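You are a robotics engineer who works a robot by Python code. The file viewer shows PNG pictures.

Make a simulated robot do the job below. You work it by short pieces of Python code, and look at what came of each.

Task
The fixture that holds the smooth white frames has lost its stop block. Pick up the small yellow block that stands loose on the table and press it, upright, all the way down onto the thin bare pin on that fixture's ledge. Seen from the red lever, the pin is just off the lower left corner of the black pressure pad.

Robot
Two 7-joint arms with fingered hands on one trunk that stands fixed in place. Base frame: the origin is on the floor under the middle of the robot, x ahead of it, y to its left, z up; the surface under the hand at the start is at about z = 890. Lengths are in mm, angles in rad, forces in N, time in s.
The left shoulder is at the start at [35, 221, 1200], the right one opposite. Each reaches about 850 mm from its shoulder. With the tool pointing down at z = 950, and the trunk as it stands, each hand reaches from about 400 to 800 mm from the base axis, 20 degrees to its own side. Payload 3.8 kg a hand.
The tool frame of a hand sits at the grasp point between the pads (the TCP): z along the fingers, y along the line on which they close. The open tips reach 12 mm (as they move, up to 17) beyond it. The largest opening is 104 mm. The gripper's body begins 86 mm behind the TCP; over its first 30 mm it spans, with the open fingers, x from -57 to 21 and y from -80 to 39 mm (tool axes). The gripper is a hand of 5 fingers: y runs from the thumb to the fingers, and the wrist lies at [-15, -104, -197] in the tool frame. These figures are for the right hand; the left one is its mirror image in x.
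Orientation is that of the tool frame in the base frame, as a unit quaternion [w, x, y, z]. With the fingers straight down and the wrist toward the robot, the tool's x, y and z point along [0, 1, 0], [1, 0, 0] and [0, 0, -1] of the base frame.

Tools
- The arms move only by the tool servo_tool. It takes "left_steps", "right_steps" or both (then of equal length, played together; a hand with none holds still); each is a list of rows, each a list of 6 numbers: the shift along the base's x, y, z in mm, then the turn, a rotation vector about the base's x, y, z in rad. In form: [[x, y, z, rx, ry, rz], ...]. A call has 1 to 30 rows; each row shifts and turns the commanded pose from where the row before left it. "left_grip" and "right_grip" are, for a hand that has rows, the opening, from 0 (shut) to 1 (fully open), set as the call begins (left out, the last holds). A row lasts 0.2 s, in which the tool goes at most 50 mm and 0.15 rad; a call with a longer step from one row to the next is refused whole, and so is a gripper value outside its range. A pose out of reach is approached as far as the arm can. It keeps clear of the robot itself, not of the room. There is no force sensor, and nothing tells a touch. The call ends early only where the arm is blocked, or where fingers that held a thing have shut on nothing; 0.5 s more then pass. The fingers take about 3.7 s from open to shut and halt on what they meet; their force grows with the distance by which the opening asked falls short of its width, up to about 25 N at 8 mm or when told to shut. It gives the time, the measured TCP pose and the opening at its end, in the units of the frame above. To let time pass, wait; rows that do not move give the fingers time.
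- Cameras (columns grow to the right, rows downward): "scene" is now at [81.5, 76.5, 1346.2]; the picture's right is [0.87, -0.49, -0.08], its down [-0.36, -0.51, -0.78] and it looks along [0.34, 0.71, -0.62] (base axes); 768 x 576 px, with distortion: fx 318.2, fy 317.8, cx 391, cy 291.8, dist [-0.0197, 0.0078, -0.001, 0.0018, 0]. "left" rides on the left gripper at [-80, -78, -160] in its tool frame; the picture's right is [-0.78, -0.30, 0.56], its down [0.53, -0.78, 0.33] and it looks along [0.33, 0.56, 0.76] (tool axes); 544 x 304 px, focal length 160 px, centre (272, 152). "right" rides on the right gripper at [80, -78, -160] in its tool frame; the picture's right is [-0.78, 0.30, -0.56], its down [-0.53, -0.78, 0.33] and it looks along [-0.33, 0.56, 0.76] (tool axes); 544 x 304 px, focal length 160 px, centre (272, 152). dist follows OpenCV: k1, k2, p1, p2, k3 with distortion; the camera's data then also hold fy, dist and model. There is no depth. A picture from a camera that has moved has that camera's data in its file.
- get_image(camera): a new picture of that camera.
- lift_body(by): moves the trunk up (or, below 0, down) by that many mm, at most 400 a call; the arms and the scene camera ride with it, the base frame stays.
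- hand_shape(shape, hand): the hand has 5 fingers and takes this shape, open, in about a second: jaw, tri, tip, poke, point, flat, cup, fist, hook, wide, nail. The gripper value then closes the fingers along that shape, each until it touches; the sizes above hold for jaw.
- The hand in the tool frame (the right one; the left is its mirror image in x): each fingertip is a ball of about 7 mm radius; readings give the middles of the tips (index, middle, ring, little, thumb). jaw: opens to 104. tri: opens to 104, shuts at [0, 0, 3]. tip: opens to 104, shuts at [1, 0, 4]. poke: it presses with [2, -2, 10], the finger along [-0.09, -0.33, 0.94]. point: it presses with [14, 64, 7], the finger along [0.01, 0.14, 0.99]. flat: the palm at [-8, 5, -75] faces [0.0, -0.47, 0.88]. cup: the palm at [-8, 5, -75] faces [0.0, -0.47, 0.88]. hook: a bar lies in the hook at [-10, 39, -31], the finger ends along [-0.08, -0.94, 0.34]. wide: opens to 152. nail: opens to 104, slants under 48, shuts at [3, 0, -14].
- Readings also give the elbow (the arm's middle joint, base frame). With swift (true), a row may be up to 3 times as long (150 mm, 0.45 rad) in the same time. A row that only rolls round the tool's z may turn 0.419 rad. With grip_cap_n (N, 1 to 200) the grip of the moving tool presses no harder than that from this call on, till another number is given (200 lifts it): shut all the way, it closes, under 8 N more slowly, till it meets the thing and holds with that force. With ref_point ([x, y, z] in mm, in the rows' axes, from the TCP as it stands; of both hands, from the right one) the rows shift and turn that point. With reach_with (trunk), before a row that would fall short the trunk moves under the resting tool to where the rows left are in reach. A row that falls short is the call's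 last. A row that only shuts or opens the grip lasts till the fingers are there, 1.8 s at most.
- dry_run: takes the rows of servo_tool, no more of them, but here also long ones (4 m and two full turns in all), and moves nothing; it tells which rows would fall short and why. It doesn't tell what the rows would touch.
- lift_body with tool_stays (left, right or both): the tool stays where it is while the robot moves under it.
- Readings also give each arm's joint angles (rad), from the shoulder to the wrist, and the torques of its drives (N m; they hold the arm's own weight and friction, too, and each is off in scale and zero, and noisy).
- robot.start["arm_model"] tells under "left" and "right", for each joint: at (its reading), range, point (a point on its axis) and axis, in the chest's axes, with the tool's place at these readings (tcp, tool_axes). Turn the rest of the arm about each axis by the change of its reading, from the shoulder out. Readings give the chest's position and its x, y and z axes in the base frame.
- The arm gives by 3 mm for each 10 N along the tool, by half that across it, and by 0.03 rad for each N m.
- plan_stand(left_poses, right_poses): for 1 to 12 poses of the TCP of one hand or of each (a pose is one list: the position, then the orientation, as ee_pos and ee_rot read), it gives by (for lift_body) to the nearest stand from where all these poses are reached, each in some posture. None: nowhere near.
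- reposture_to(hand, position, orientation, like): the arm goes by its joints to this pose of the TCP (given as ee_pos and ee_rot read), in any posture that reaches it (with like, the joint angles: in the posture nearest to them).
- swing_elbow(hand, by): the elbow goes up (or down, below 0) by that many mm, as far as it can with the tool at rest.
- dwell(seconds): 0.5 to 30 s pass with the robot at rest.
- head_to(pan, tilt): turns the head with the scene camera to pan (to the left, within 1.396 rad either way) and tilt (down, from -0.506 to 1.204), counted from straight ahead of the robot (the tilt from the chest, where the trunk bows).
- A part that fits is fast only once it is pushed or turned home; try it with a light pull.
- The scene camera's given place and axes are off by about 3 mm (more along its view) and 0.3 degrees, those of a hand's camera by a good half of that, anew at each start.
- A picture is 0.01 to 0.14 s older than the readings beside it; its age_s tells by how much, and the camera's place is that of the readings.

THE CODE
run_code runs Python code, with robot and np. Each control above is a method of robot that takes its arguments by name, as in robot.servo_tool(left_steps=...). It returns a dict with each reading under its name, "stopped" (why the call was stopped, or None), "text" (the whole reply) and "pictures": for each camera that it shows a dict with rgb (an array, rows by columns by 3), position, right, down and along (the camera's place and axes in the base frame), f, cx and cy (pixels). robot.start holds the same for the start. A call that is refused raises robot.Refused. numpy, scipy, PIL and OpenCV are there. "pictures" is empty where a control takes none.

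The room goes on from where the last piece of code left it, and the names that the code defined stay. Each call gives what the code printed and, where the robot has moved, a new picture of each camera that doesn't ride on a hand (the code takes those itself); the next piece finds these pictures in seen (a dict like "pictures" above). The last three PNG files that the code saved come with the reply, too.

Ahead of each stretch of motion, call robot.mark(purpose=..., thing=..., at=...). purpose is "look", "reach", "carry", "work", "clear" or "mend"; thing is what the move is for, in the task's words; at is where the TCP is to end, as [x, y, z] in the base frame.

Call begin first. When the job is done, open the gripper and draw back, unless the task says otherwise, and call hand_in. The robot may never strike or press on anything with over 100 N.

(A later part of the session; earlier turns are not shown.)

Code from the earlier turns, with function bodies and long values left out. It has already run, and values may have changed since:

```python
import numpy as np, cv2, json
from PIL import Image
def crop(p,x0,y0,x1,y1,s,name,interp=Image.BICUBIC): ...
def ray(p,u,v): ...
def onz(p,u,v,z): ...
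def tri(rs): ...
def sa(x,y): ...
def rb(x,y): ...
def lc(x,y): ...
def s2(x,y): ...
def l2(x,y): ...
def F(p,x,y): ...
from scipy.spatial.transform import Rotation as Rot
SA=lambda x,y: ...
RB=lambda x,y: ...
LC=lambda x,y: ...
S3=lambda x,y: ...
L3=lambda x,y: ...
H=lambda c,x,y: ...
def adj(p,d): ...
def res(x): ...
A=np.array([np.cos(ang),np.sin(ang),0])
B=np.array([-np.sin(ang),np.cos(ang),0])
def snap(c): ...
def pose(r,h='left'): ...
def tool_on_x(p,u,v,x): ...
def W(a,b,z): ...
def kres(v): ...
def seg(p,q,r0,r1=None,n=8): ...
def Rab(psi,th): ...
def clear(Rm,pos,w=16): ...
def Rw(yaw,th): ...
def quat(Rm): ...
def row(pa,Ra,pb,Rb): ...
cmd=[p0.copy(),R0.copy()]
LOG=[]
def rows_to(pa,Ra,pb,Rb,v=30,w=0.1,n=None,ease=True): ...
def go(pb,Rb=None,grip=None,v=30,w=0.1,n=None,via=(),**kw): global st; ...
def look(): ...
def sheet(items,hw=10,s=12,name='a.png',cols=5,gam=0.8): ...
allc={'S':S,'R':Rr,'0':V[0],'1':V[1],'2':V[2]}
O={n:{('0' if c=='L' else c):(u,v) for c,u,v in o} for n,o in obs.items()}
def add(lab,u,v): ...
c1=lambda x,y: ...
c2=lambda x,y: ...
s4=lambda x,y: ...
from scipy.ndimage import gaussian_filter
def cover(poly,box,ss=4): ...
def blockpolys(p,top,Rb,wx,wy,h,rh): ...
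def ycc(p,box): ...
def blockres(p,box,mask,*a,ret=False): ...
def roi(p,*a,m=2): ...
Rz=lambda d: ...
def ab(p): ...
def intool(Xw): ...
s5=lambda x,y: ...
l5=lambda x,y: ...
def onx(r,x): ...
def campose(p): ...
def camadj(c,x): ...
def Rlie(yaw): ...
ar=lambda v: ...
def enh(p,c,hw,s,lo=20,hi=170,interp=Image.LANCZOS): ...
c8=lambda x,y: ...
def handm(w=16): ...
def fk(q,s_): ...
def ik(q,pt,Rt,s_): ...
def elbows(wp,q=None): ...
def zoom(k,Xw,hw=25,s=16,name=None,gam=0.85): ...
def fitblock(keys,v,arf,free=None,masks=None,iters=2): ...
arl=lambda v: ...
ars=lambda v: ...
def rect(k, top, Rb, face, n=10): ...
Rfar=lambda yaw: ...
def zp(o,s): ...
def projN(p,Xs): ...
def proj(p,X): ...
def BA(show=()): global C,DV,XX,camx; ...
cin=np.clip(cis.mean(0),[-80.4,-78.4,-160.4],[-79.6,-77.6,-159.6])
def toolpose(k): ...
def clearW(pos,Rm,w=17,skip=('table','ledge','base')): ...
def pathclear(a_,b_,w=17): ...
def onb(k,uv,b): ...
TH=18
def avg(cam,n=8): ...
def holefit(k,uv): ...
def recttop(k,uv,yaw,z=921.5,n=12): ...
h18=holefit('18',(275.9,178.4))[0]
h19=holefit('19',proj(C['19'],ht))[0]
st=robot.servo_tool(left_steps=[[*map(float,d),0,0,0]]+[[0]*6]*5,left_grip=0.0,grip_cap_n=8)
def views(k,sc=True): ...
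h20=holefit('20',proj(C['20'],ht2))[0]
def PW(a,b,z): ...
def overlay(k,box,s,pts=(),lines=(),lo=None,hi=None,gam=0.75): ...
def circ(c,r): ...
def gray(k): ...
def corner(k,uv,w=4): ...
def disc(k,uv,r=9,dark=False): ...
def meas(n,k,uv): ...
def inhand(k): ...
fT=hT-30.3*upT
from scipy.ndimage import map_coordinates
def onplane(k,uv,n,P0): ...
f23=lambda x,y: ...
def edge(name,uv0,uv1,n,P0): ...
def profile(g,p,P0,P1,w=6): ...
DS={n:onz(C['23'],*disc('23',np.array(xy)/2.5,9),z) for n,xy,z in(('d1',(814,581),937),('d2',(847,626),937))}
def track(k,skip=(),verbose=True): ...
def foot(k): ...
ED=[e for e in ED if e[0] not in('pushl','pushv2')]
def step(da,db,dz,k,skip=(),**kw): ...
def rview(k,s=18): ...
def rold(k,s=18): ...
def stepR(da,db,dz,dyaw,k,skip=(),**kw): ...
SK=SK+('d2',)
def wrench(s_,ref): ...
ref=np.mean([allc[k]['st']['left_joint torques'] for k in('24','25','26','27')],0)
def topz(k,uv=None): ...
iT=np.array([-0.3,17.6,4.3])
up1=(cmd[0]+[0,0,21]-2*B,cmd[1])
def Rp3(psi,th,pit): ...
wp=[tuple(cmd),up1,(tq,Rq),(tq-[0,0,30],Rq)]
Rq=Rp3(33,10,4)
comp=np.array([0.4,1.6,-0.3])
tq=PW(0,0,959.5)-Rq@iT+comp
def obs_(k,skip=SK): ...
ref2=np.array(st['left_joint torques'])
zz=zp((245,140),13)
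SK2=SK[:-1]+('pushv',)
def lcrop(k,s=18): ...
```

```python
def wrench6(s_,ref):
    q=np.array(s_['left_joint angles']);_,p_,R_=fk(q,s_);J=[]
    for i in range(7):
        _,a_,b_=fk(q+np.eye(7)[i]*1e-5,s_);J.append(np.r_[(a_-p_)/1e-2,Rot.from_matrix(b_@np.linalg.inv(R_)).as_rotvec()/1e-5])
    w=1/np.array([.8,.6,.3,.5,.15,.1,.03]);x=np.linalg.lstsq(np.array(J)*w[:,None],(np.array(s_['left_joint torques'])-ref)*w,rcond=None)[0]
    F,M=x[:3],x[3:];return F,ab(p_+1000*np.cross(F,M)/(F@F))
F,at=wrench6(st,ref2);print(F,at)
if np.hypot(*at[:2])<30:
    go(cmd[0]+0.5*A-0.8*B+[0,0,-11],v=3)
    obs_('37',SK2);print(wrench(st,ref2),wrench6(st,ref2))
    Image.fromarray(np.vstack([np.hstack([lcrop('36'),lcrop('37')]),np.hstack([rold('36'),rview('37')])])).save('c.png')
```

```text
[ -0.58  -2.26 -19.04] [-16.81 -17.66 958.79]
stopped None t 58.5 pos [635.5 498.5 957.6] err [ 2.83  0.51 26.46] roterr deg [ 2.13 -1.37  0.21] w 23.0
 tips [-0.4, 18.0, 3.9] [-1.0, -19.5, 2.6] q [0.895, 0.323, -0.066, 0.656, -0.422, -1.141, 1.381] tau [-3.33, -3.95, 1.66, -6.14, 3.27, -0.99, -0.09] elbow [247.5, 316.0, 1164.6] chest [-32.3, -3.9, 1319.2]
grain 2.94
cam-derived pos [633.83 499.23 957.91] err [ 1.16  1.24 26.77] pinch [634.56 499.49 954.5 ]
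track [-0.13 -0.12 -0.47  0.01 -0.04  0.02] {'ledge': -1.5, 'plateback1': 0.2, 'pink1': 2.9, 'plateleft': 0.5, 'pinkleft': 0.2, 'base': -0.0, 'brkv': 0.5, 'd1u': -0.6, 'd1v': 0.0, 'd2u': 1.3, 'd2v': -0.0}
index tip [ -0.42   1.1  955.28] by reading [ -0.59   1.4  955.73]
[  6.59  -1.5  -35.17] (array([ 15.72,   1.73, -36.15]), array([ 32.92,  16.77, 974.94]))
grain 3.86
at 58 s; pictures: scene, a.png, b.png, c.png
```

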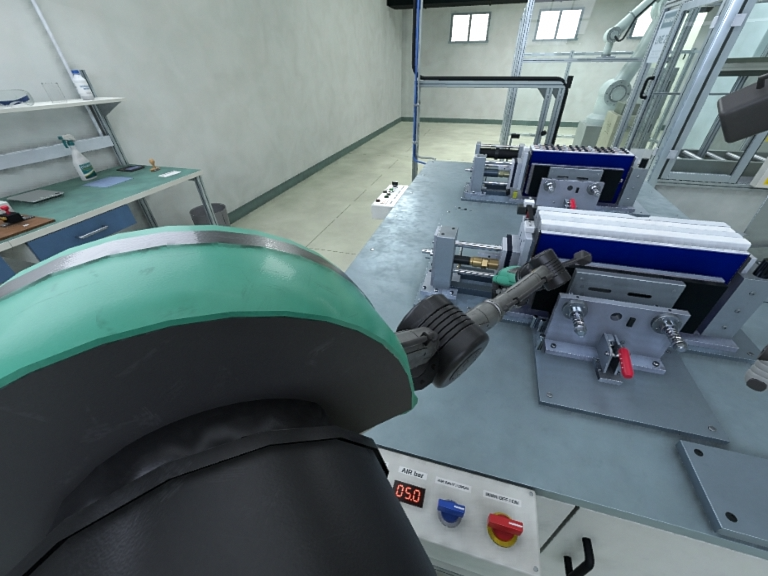

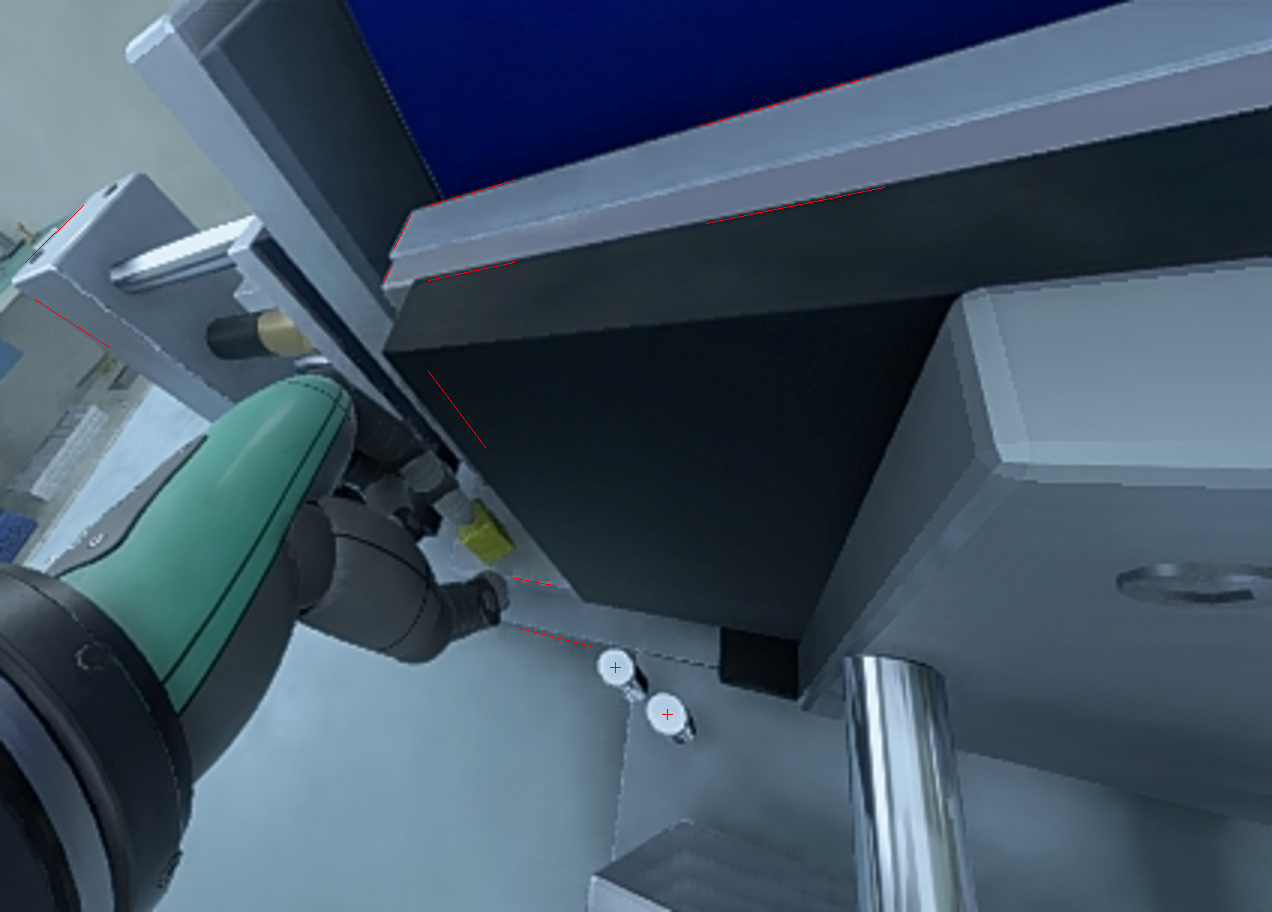

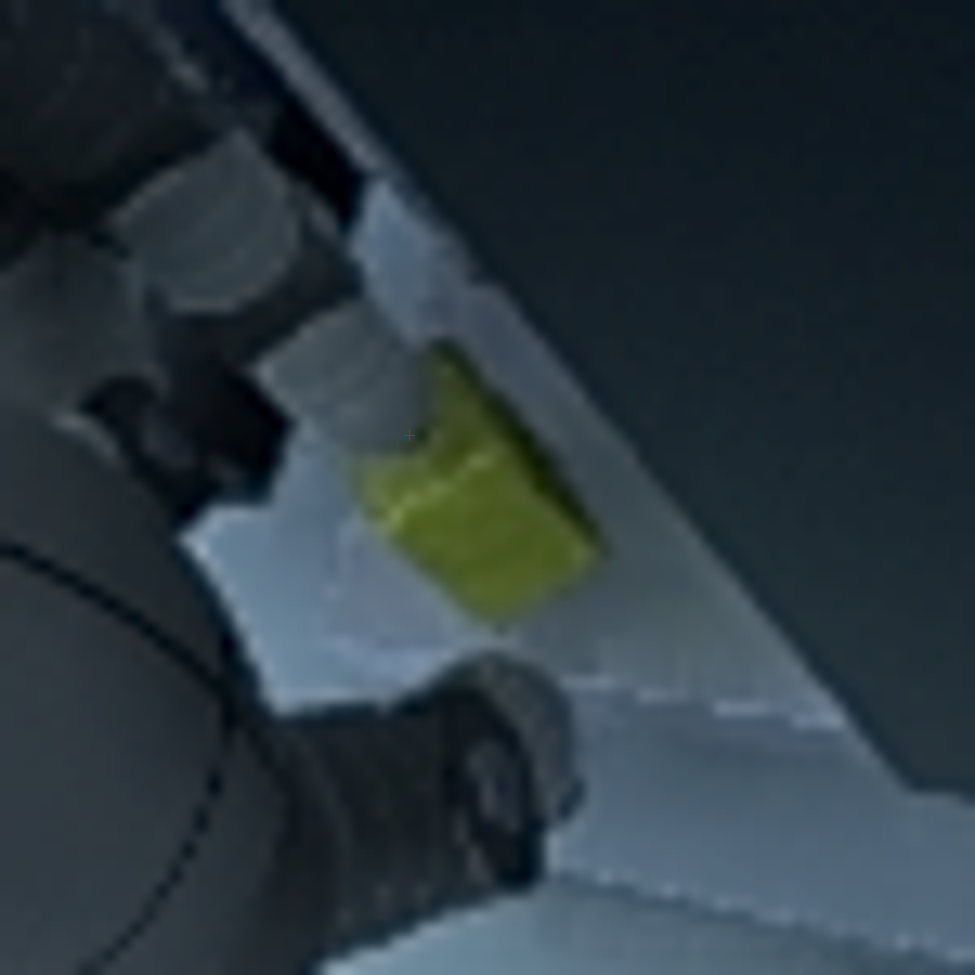

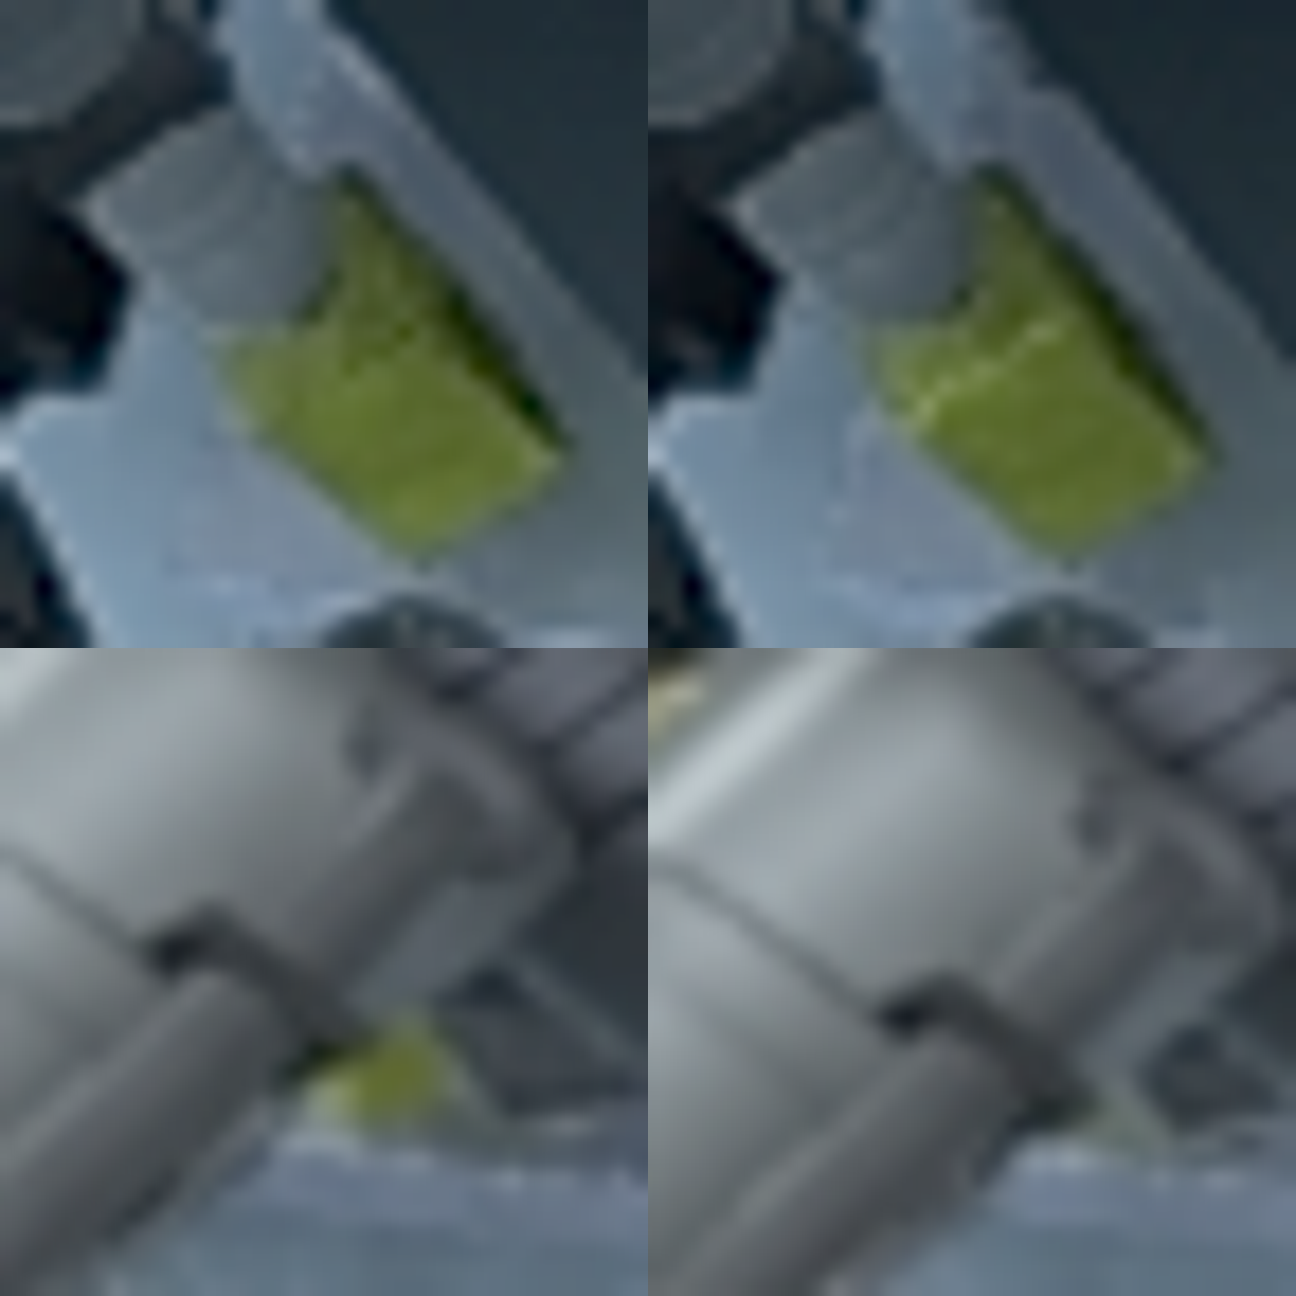

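```python
Rr_=Rw(46+41,TH);tg=PW(0,0,918.6)-Rr_@fT+comp
robot.mark(purpose="work",thing="small yellow block: light pull to check the fit",at=[float(x) for x in tg])
go(tg+[0,0,20]-1*B,Rr_,v=9,w=0.06,via=[(tq+[0,0,0.5],Rq)])
obs_('38',SK)
go(tg,Rr_,v=7)
obs_('39',SK);topz('39');foot('39');ref3=np.array(st['left_joint torques']);print(wrench(st,ref))
Image.fromarray(np.vstack([np.hstack([lcrop('38'),lcrop('39')]),np.hstack([rold('34'),rview('39')])])).save('c.png')
```

```text
stopped None t 60.3 pos [635.8 516.6 963.2] err [ 0.19 -0.67 -0.02] roterr deg [-0.21  0.29 -0.05] w 23.6
 tips [-1.1, 19.0, 4.5] [-1.0, -19.5, 2.6] q [0.873, 0.346, 0.03, 0.719, -0.361, -1.166, 1.452] tau [15.17, 5.57, 1.34, 6.98, -0.61, 0.58, 0.17] elbow [239.1, 319.8, 1165.1] chest [-25.2, -0.1, 1318.2]
grain 3.36
cam-derived pos [635.17 517.46 963.13] err [-0.44  0.2  -0.09] pinch [636.23 517.4  959.8 ]
track [ 0.05 -1.07  0.15 -0.05 -0.02 -0.01] {'ledge': -2.5, 'plateback1': 1.0, 'pink1': -1.0, 'plateleft': 0.2, 'pinkleft': 0.2, 'pushv': 1.4, 'base': 0.0, 'brkv': -2.0, 'd1u': 1.0, 'd1v': 2.5}
index tip [-12.6   13.18 959.16] by reading [-12.89  14.77 959.21]
stopped None t 61.5 pos [637.5 516.1 942.9] err [ 1.2  -1.89 -0.32] roterr deg [-0.07  0.28 -0.14] w 23.6
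 tips [-1.1, 19.0, 4.5] [-1.0, -19.5, 2.6] q [0.895, 0.339, 0.017, 0.623, -0.38, -1.098, 1.489] tau [15.46, 4.83, 0.97, 6.75, -0.7, 0.48, 0.12] elbow [243.0, 320.1, 1163.7] chest [-25.0, -0.2, 1318.2]
grain 4.79
cam-derived pos [637.48 516.19 942.71] err [ 1.18 -1.79 -0.51] pinch [638.54 516.13 939.37]
track [-0.78 -0.79  0.62 -0.02 -0.05  0.03] {'ledge': -2.2, 'plateback1': 0.1, 'pink1': -0.0, 'plateleft': 0.1, 'pinkleft': 0.4, 'pushv': 0.5, 'base': -0.3, 'brkv': 0.4, 'd1u': 2.9, 'd1v': 3.9}
index tip [-10.85  13.61 939.28] by reading [-11.14  15.2  939.33]
39 hole on pin axis [  0.34   0.56 947.44] at z 947.2 [  0.25   0.62 947.2 ]
39 foot (a,b,z) [  0.73   0.05 918.35] tilt deg a,b [0.19 0.38] hole shift in hand [ 0.24  0.56 -0.08]
[ 0.19  0.27 -0.06]
grain 3.4
at 62 s; pictures: scene, a.png, b.png, c.png
```

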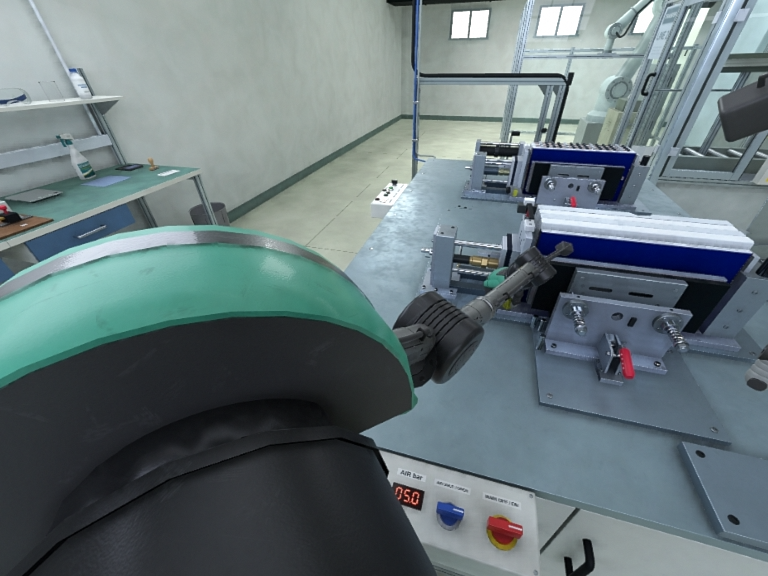

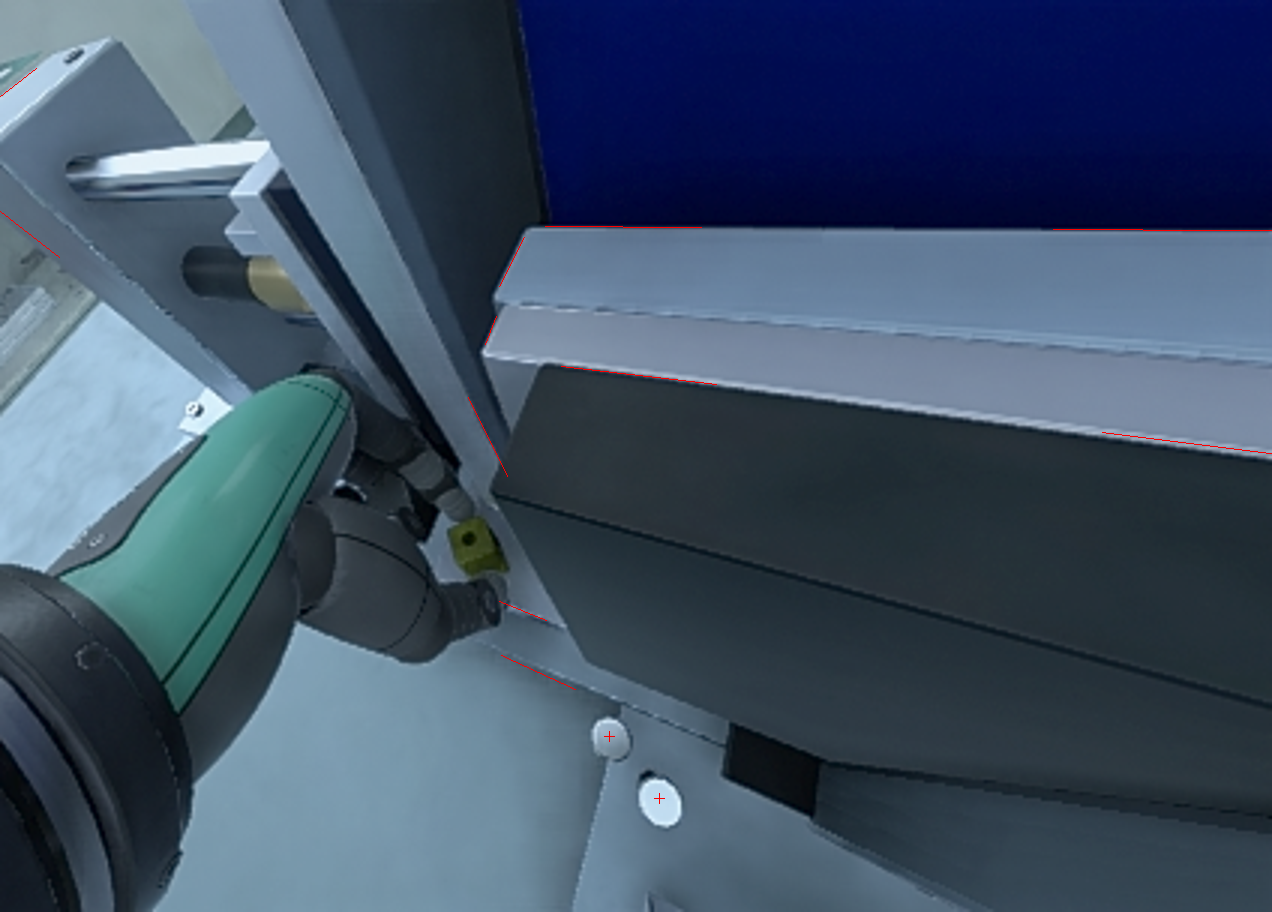

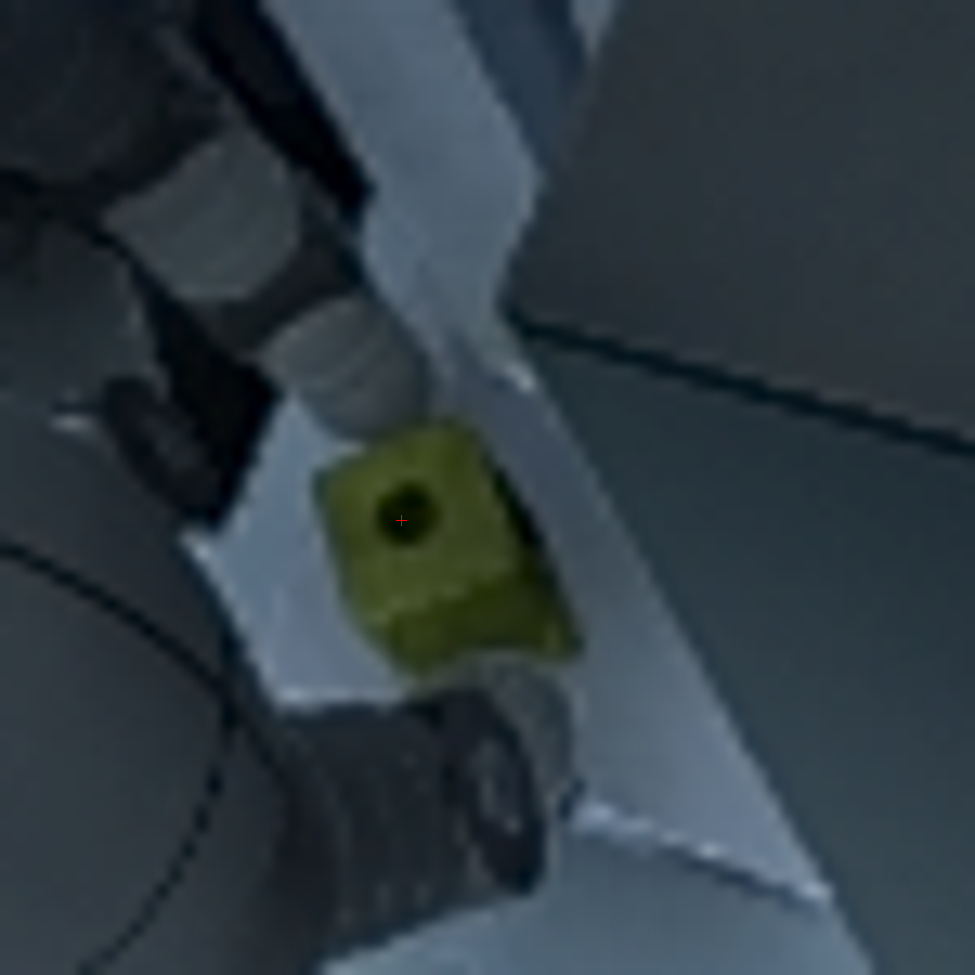

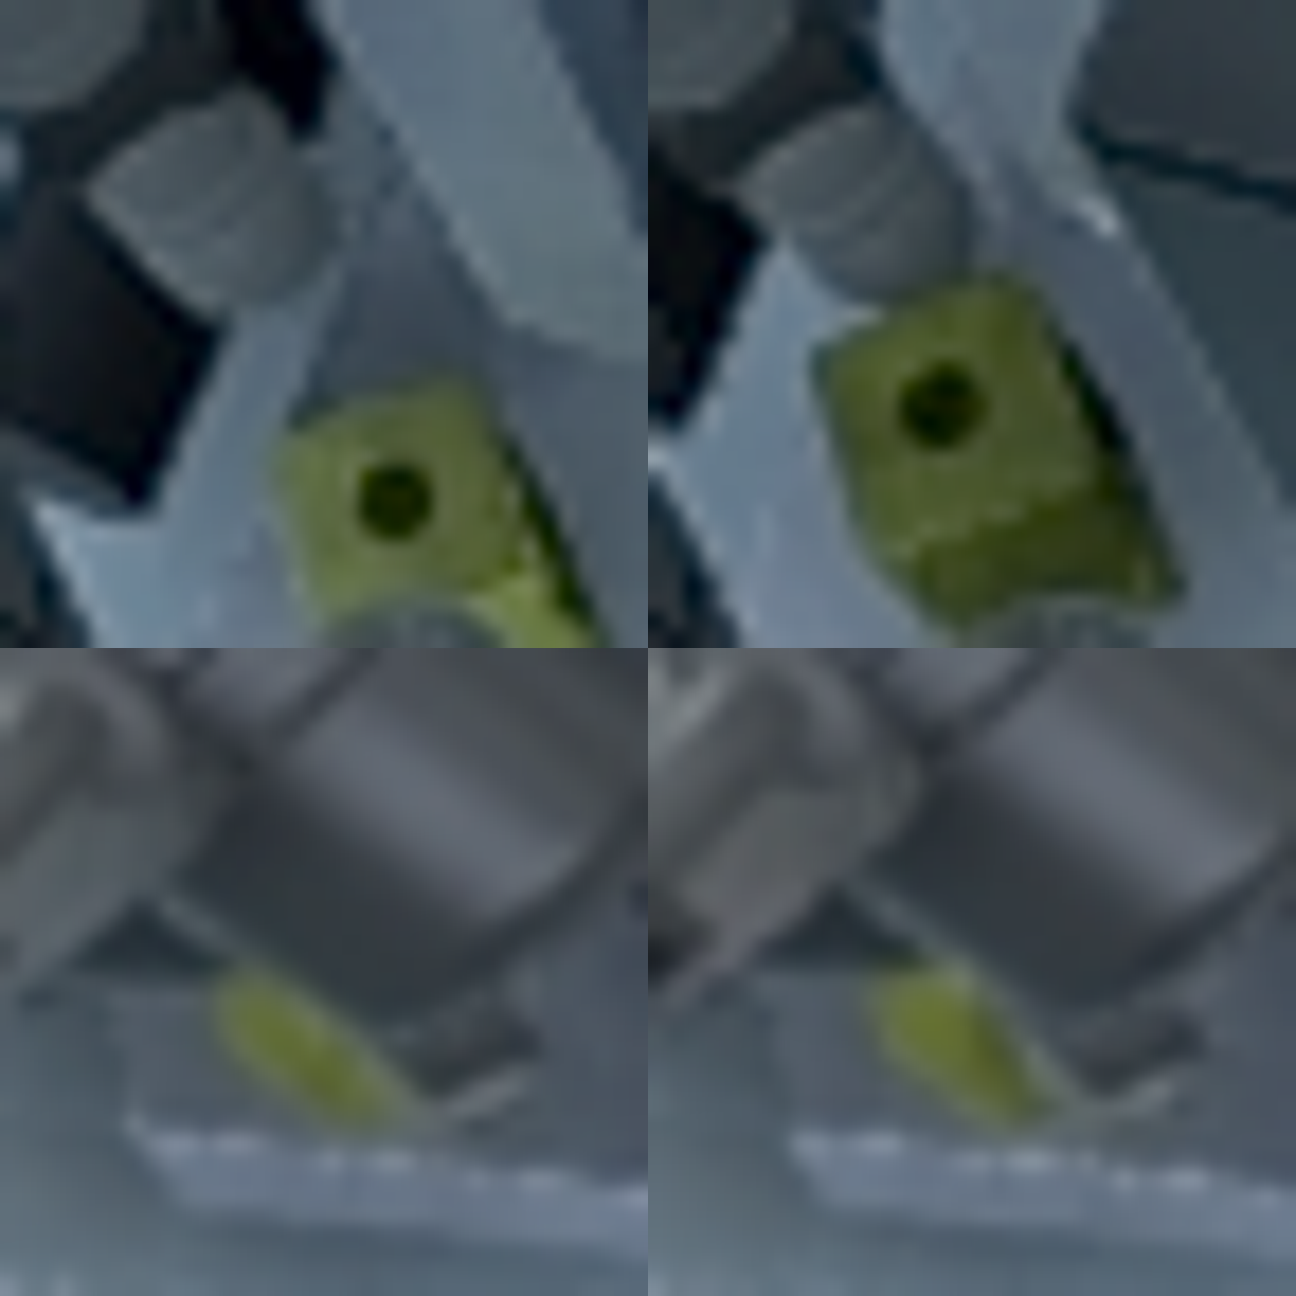

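```python
st=robot.servo_tool(left_steps=[[0]*6]*2,left_grip=0.0,grip_cap_n=4);LOG.append(st);print(st['time_s'],st['left_grip_width'],st['left_fingertips'])
obs_('40',SK);topz('40');foot('40');print(wrench(st,ref));rview('40')
go(cmd[0]+[0,0,3.5],n=3)
obs_('41',SK);topz('41');foot('41');print(wrench(st,ref))
def lcrop(k,s=18): return crop((255*(allc[k]['rgb']/255.)**0.65).astype(np.uint8),260,163,296,199,s,None)
Image.fromarray(np.vstack([np.hstack([lcrop('40'),lcrop('41')]),np.hstack([rold('40'),rview('41')])])).save('c.png')
```

```text
62.8 14.0 [[-0.8, 12.7, 4.1], [8.6, -2.8, -52.4], [25.1, -6.5, -59.5], [36.1, -7.4, -65.6], [0.3, -15.6, 3.3]]
grain 2.7
cam-derived pos [637.37 516.3  942.71] err [ 1.07 -1.69 -0.51] pinch [638.43 516.24 939.38]
track [-0.82 -0.78  0.62 -0.02 -0.07  0.04] {'ledge': -2.5, 'plateback1': 0.2, 'pink1': -0.0, 'plateleft': 0.0, 'pinkleft': 0.5, 'pushv': 0.5, 'base': -0.5, 'brkv': 0.5, 'd1u': 1.0, 'd1v': 3.3}
index tip [-10.99  13.61 939.27] by reading [ -7.47  10.17 939.62]
40 hole on pin axis [  0.21   0.34 947.71] at z 947.2 [  0.     0.46 947.2 ]
40 foot (a,b,z) [  0.49  -0.09 918.35] tilt deg a,b [0.17 0.36] hole shift in hand [ 0.42  0.52 -0.13]
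[0.22 0.42 0.16]
grain 5.49
stopped None t 64.0 pos [638.4 516.8 947.5] err [ 2.1  -1.19  0.78] roterr deg [ 0.15  0.16 -0.11] w 14.0
 tips [-0.8, 12.7, 4.1] [0.3, -15.6, 3.3] q [0.887, 0.339, 0.021, 0.649, -0.375, -1.114, 1.482] tau [15.3, 5.19, 1.52, 6.31, -0.71, 0.42, 0.08] elbow [243.0, 316.6, 1166.7] chest [-25.1, -0.3, 1318.2]
grain 4.76
cam-derived pos [636.97 516.26 946.34] err [ 0.67 -1.72 -0.39] pinch [638.04 516.2  943.01]
track [-0.55 -0.89  1.17 -0.01 -0.02  0.01] {'ledge': -1.2, 'plateback1': -0.1, 'pink1': 0.1, 'plateleft': -0.1, 'pinkleft': 0.4, 'pushv': 0.2, 'base': -0.2, 'brkv': 0.4, 'd1u': 0.1, 'd1v': 2.9}
index tip [-11.11  13.35 943.48] by reading [ -7.59   9.92 943.82]
41 hole on pin axis [  0.08   0.12 951.89] at z 947.2 [ -1.81   1.28 947.2 ]
41 foot (a,b,z) [  0.4   -0.3  922.56] tilt deg a,b [0.13 0.35] hole shift in hand [ 0.4   0.55 -0.13]
[ 0.1   0.82 -0.87]
grain 4.7
at 64 s; pictures: scene, a.png, b.png, c.png
```

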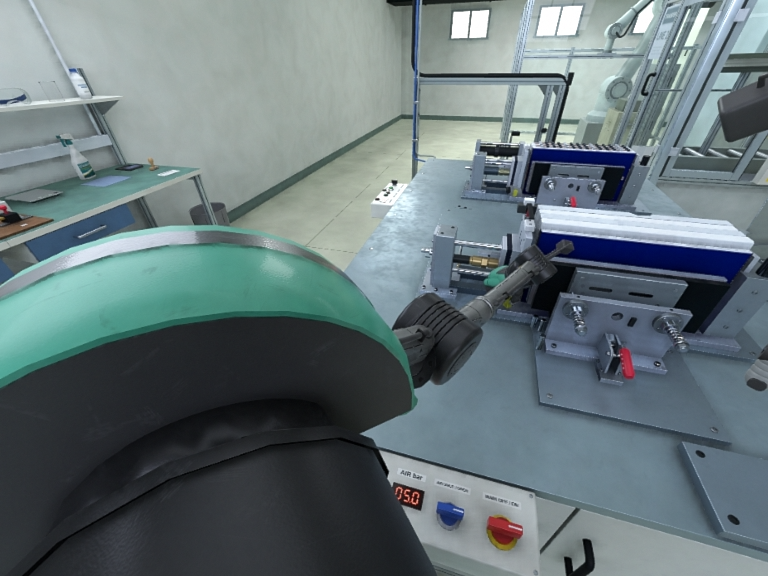

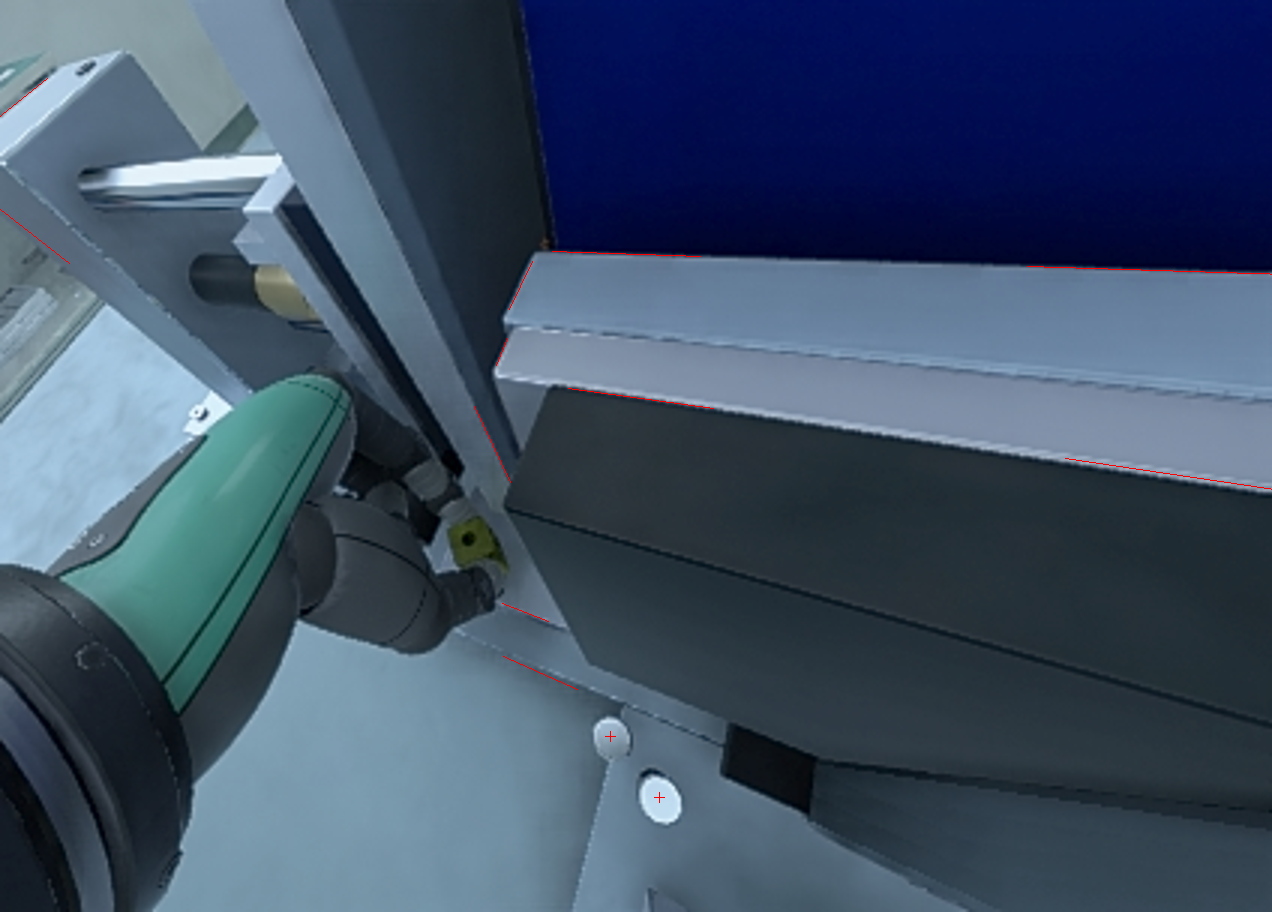

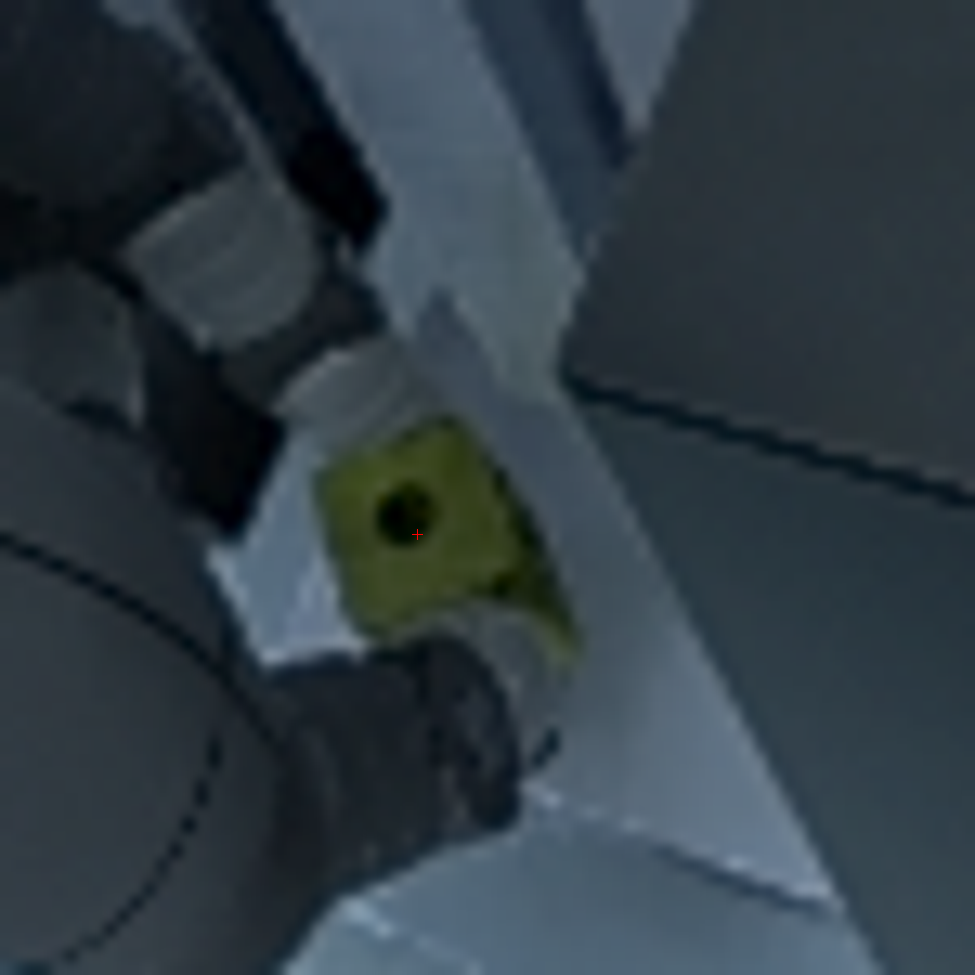

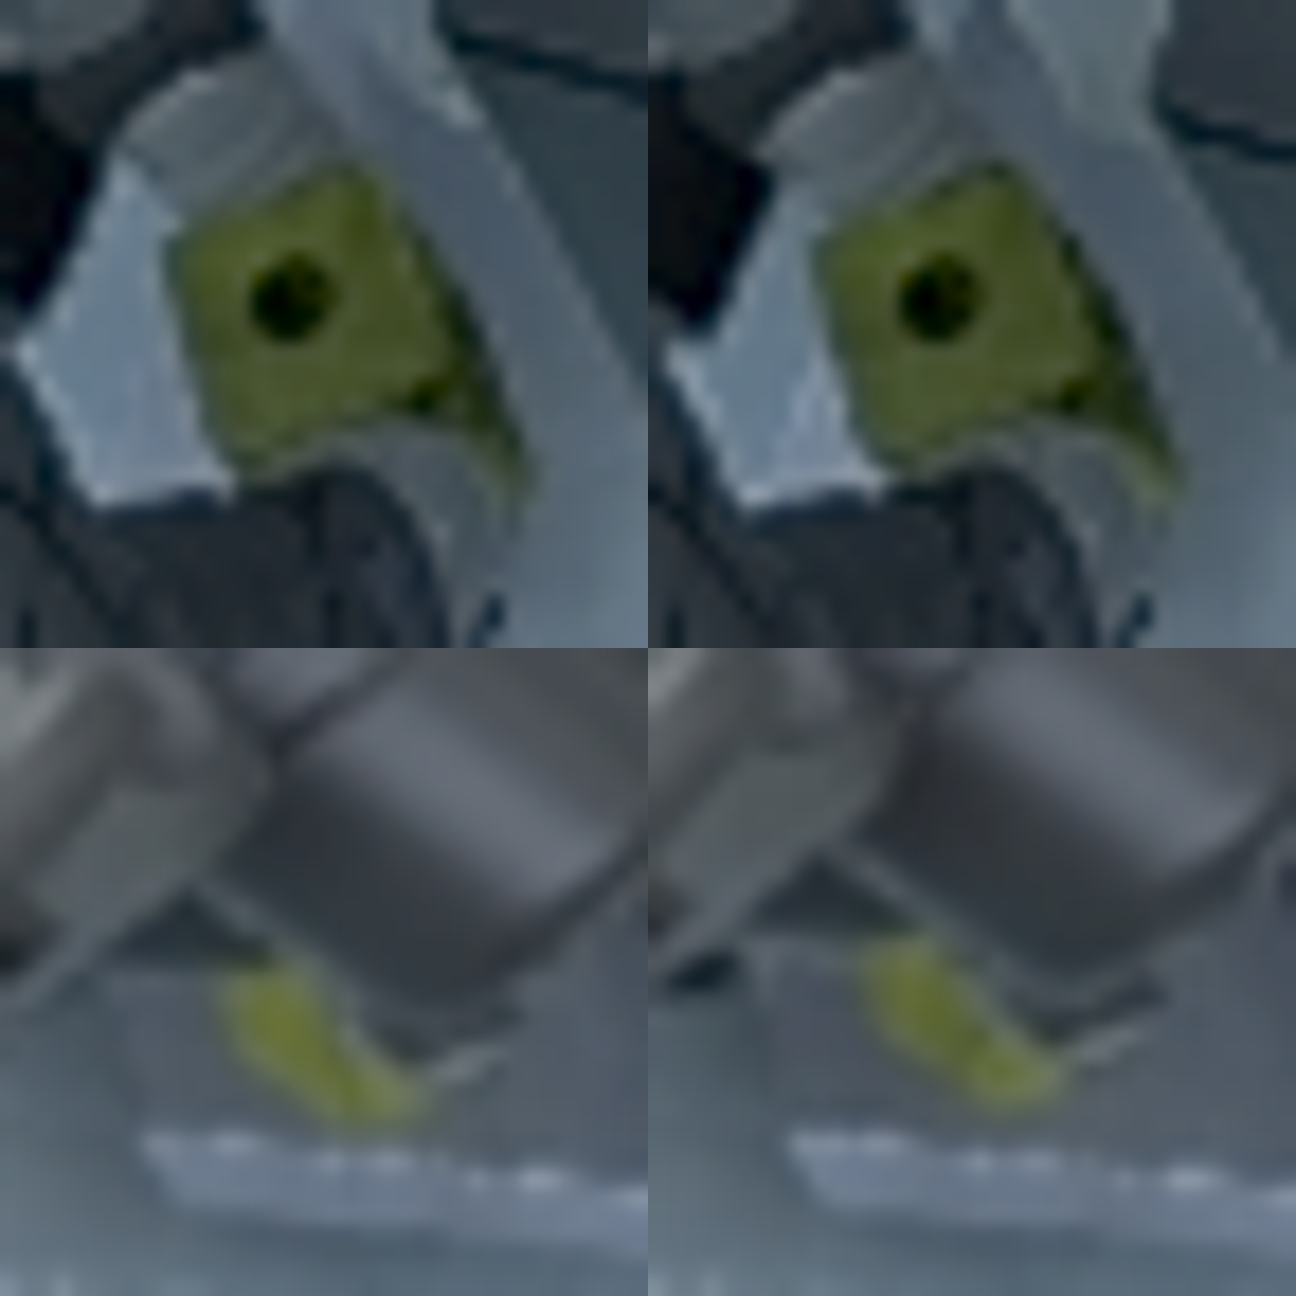

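```python
def quadrect(k,q,W_=160,H_=300):
    M=cv2.getPerspectiveTransform(np.float32([[0,0],[W_,0],[W_,H_],[0,H_]]),np.float32(q)-.5)
    return cv2.warpPerspective(gray(k),M,(W_,H_),flags=cv2.INTER_CUBIC|cv2.WARP_INVERSE_MAP)
def flat(g,m=20,gain=900):
    gy,gx=np.mgrid[-1:1:g.shape[0]*1j,-1:1:g.shape[1]*1j];M=np.stack([gx*0+1,gx,gy],-1);sl=(slice(m,-m),slice(m,-m))
    co=np.linalg.lstsq(M[sl].reshape(-1,3),g[sl].ravel(),rcond=None)[0];return g/(M@co)-1
show=lambda r,gain=800:np.pad(np.clip(128+r*gain,0,255).astype(np.uint8),3)
zb12=zp((242,150),14);zb14=zp((245,150),11)
# far end up, seen from outside: corners far-left(+y), far-right, near-right, near-left
Q={'9':[O[n]['9'] for n in('lB','lC','lD','lA')],'11':[O[n]['11'] for n in('lB','lC','lD','lA')],'12':[zb12(*x) for x in[(612,328),(675,490),(322,565),(298,398)]],
'14':[zb14(*x) for x in[(425,245),(466,368),(205,425),(165,292)]],'R8':[O[n]['R8'] for n in('lB','lC','lD','lA')],'R10':[(55+x/11,90+y/11) for x,y in[(232,165),(315,215),(190,300),(88,250)]],'S8':[O[n]['S8'] for n in('lB','lC','lD','lA')]}
ly=[flat(quadrect(k,q)) for k,q in Q.items()]
def sideface(k,top,yaw,face):
    nrm=np.array(face,float);rt=np.cross([0,0,1],nrm);P_=[nrm*8-8*rt,nrm*8+8*rt,nrm*8+8*rt-[0,0,30],nrm*8-8*rt-[0,0,30]]
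    return flat(quadrect(k,projN(C[k],top+np.array(P_)@Rz(yaw).T)),40)
def topof(k,uv,z): return onz(C[k],*holefit(k,uv)[0],z)
sd_=[sideface('2',topof('2',O['hole']['2'],921.3),26,[-1,0,0]),sideface('3',topof('3',O['hole']['3'],921.3),26,[-1,0,0]),
sideface('18',topof('18',h18,921.3),42,[-1,0,0]),sideface('19',topof('19',h19,921.3),42,[-1,0,0]),
sideface('R18',onz(C['R18'],1+338/16,90+376/16,921.3),42,[-1,0,0]),sideface('R18',onz(C['R18'],1+338/16,90+376/16,921.3),42,[0,-1,0]),
sideface('35',PW(-.5,.5,947.3),89,[-1,0,0]),sideface('37',PW(-.5,.5,947.3),89,[-1,0,0])]
Image.fromarray(np.vstack([np.hstack([show(x) for x in ly+[np.mean(ly,0)]]),np.hstack([show(x) for x in sd_])])).save('a.png')
Image.fromarray(np.hstack([enh(allc['17'],(274,182),17,14,10,60),enh(allc['15'],(274,182),17,14,10,60),enh(allc['14'],(274,182),17,14,70,140)])).save('b.png')
```

```text
at 64 s; pictures: a.png, b.png
```

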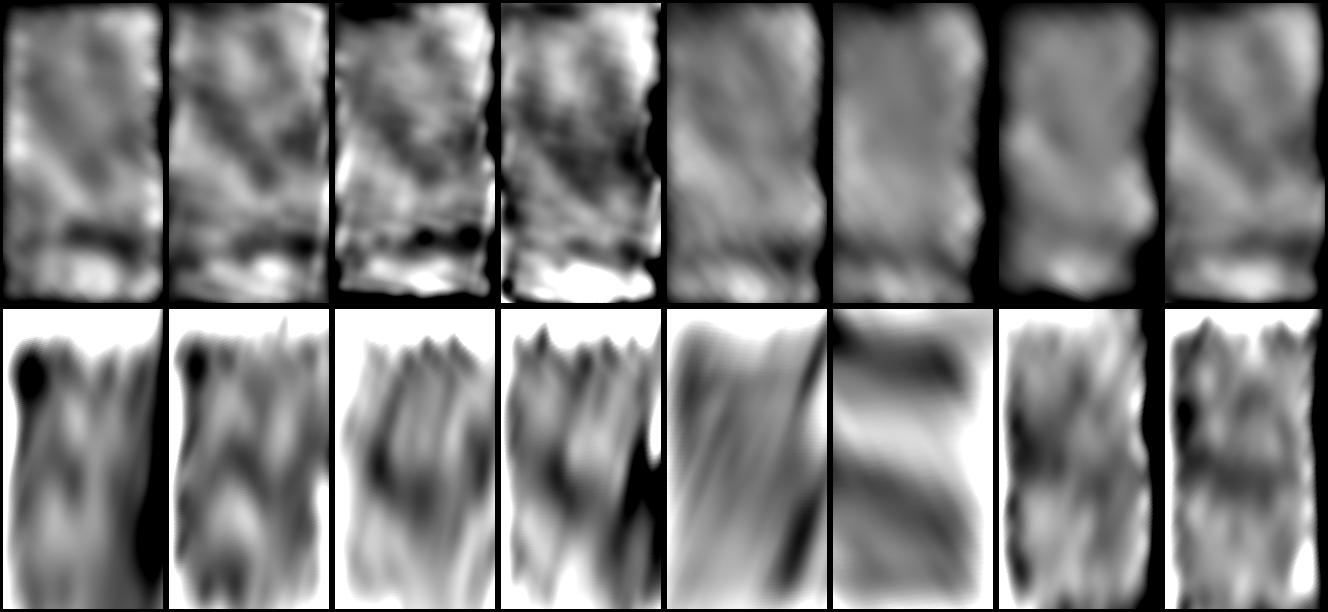

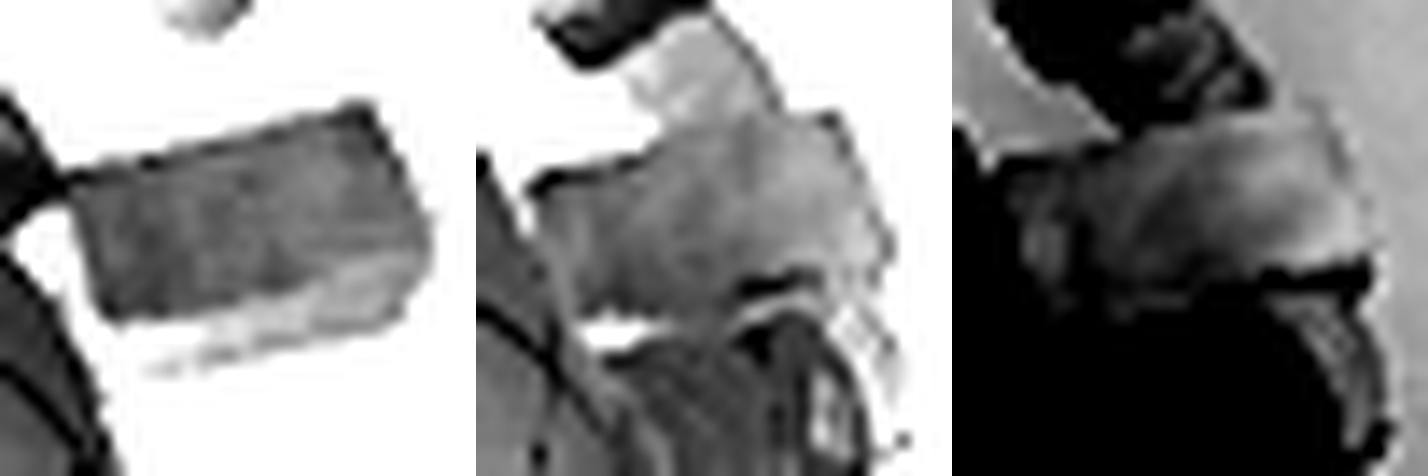

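```python
pat=np.clip(np.mean([ly[0],ly[1],ly[2],ly[4],ly[5]],0),-.15,.15)
pat[:,:14]=pat[:,14:15];pat[:,-16:]=pat[:,-17:-16];pat[:12]=pat[12:13];pat[-10:]=pat[-11:-10]
def corr(k,top,yaw,face,flip,du=0,dv=0,mu=1.6,mv=4.5,ret=False):
    p=C[k];Rb=Rz(yaw);nrm=Rb@np.array(face,float);rt=np.cross([0,0,1],nrm);P0=top+nrm*8
    c=proj(p,P0-[0,0,15]).astype(int);ss=4;hw=20
    gx,gy=np.meshgrid(c[0]-hw+(np.arange(2*hw*ss)+.5)/ss,c[1]-hw+(np.arange(2*hw*ss)+.5)/ss)
    d=p['along']+((gx-p['cx'])/p['f'])[...,None]*p['right']+((gy-p['cy'])/p['f'])[...,None]*p['down']
    Xw=p['position']+d*(((P0-p['position'])@nrm)/(d@nrm))[...,None]-P0;u=Xw@rt+8;v=-Xw[...,2]
    pt=pat[::-1,::-1] if flip else pat
    dn=lambda a:a.reshape(2*hw,ss,2*hw,ss).mean((1,3))
    m=gaussian_filter(dn(map_coordinates(pt,[(v+dv)*10,(u+du)*10],order=1,mode='nearest')),0.3);u,v=dn(u),dn(v)
    g=gray(k)[c[1]-hw:c[1]+hw,c[0]-hw:c[0]+hw];ok=(u>mu)&(u<16-mu)&(v>mv)&(v<30-mv*.7)
    M=np.c_[np.ones(ok.sum()),u[ok],v[ok]];rz=lambda y:y-M@np.linalg.lstsq(M,y,rcond=None)[0]
    a_,b_=rz(g[ok]),rz(m[ok])
    if ret:
        o1=np.zeros_like(g);o2=o1.copy();o1[ok]=a_/a_.std();o2[ok]=b_/b_.std();return o1,o2
    return np.corrcoef(a_,b_)[0,1]
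cases=[('2',topof('2',O['hole']['2'],921.3),26,[-1,0,0]),('3',topof('3',O['hole']['3'],921.3),26,[-1,0,0]),('R18',onz(C['R18'],1+338/16,90+376/16,921.3),42,[0,-1,0]),('19',topof('19',h19,921.3),42,[-1,0,0])]
for cs_ in cases:
    for flip in(0,1): print(cs_[0],'near end up' if flip else 'far end up ',np.array([max(corr(*cs_,flip,du,dv) for du in(-1,0,1)) for dv in(-4,-3,-2,-1,0,1,2,3,4)]))
rowsI=[]
for cs_ in cases[:2]:
    a_,b_=corr(*cs_,0,ret=True);_,c_=corr(*cs_,1,ret=True)
    rowsI.append(np.hstack([cv2.resize(np.clip(128+50*x[11:29,11:29],0,255).astype(np.uint8),None,fx=22,fy=22,interpolation=cv2.INTER_NEAREST) for x in(a_,b_,c_)]))
Image.fromarray(np.vstack(rowsI)).save('a.png')
def top2(k,uv,yaw,z): 
    return recttop(k,holefit(k,uv)[0],yaw,z).astype(float)
o_=[top2(k,uv,26,921.3) for k,uv in[('2',O['hole']['2']),('3',O['hole']['3']),('4',O['hole']['4']),('5',(276.6,180.7)),('6',(276.5,180.9))]]
n_=[top2('18',h18,42,921.3),top2('19',h19,42,921.3),top2('21',h20,41.3,951.6),top2('22',h20,92,970.6),top2('34',h20,87,947.3)]
Image.fromarray(np.vstack([np.hstack(o_+[np.mean(o_,0)]),np.hstack(n_+[np.mean(n_,0)])]).astype(np.uint8)).save('b.png')
```

```text
2 far end up  [0.44 0.42 0.37 0.29 0.21 0.14 0.11 0.14 0.22]
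2 near end up [0.19 0.27 0.29 0.25 0.2  0.16 0.15 0.16 0.2 ]
3 far end up  [ 0.34  0.38  0.34  0.27  0.14 -0.   -0.1  -0.09  0.02]
3 near end up [ 0.02  0.13  0.22  0.26  0.23  0.17  0.1  -0.02 -0.11]
R18 far end up  [ 0.06 -0.1  -0.2  -0.2  -0.17 -0.06  0.11  0.24  0.3 ]
R18 near end up [-0.09  0.04  0.27  0.52  0.55  0.47  0.3   0.09 -0.03]
19 far end up  [ 0.5   0.4   0.25  0.1  -0.   -0.04 -0.01  0.06  0.14]
19 near end up [-0.02  0.09  0.2   0.28  0.31  0.31  0.3   0.3   0.28]
at 64 s; pictures: a.png, b.png
```

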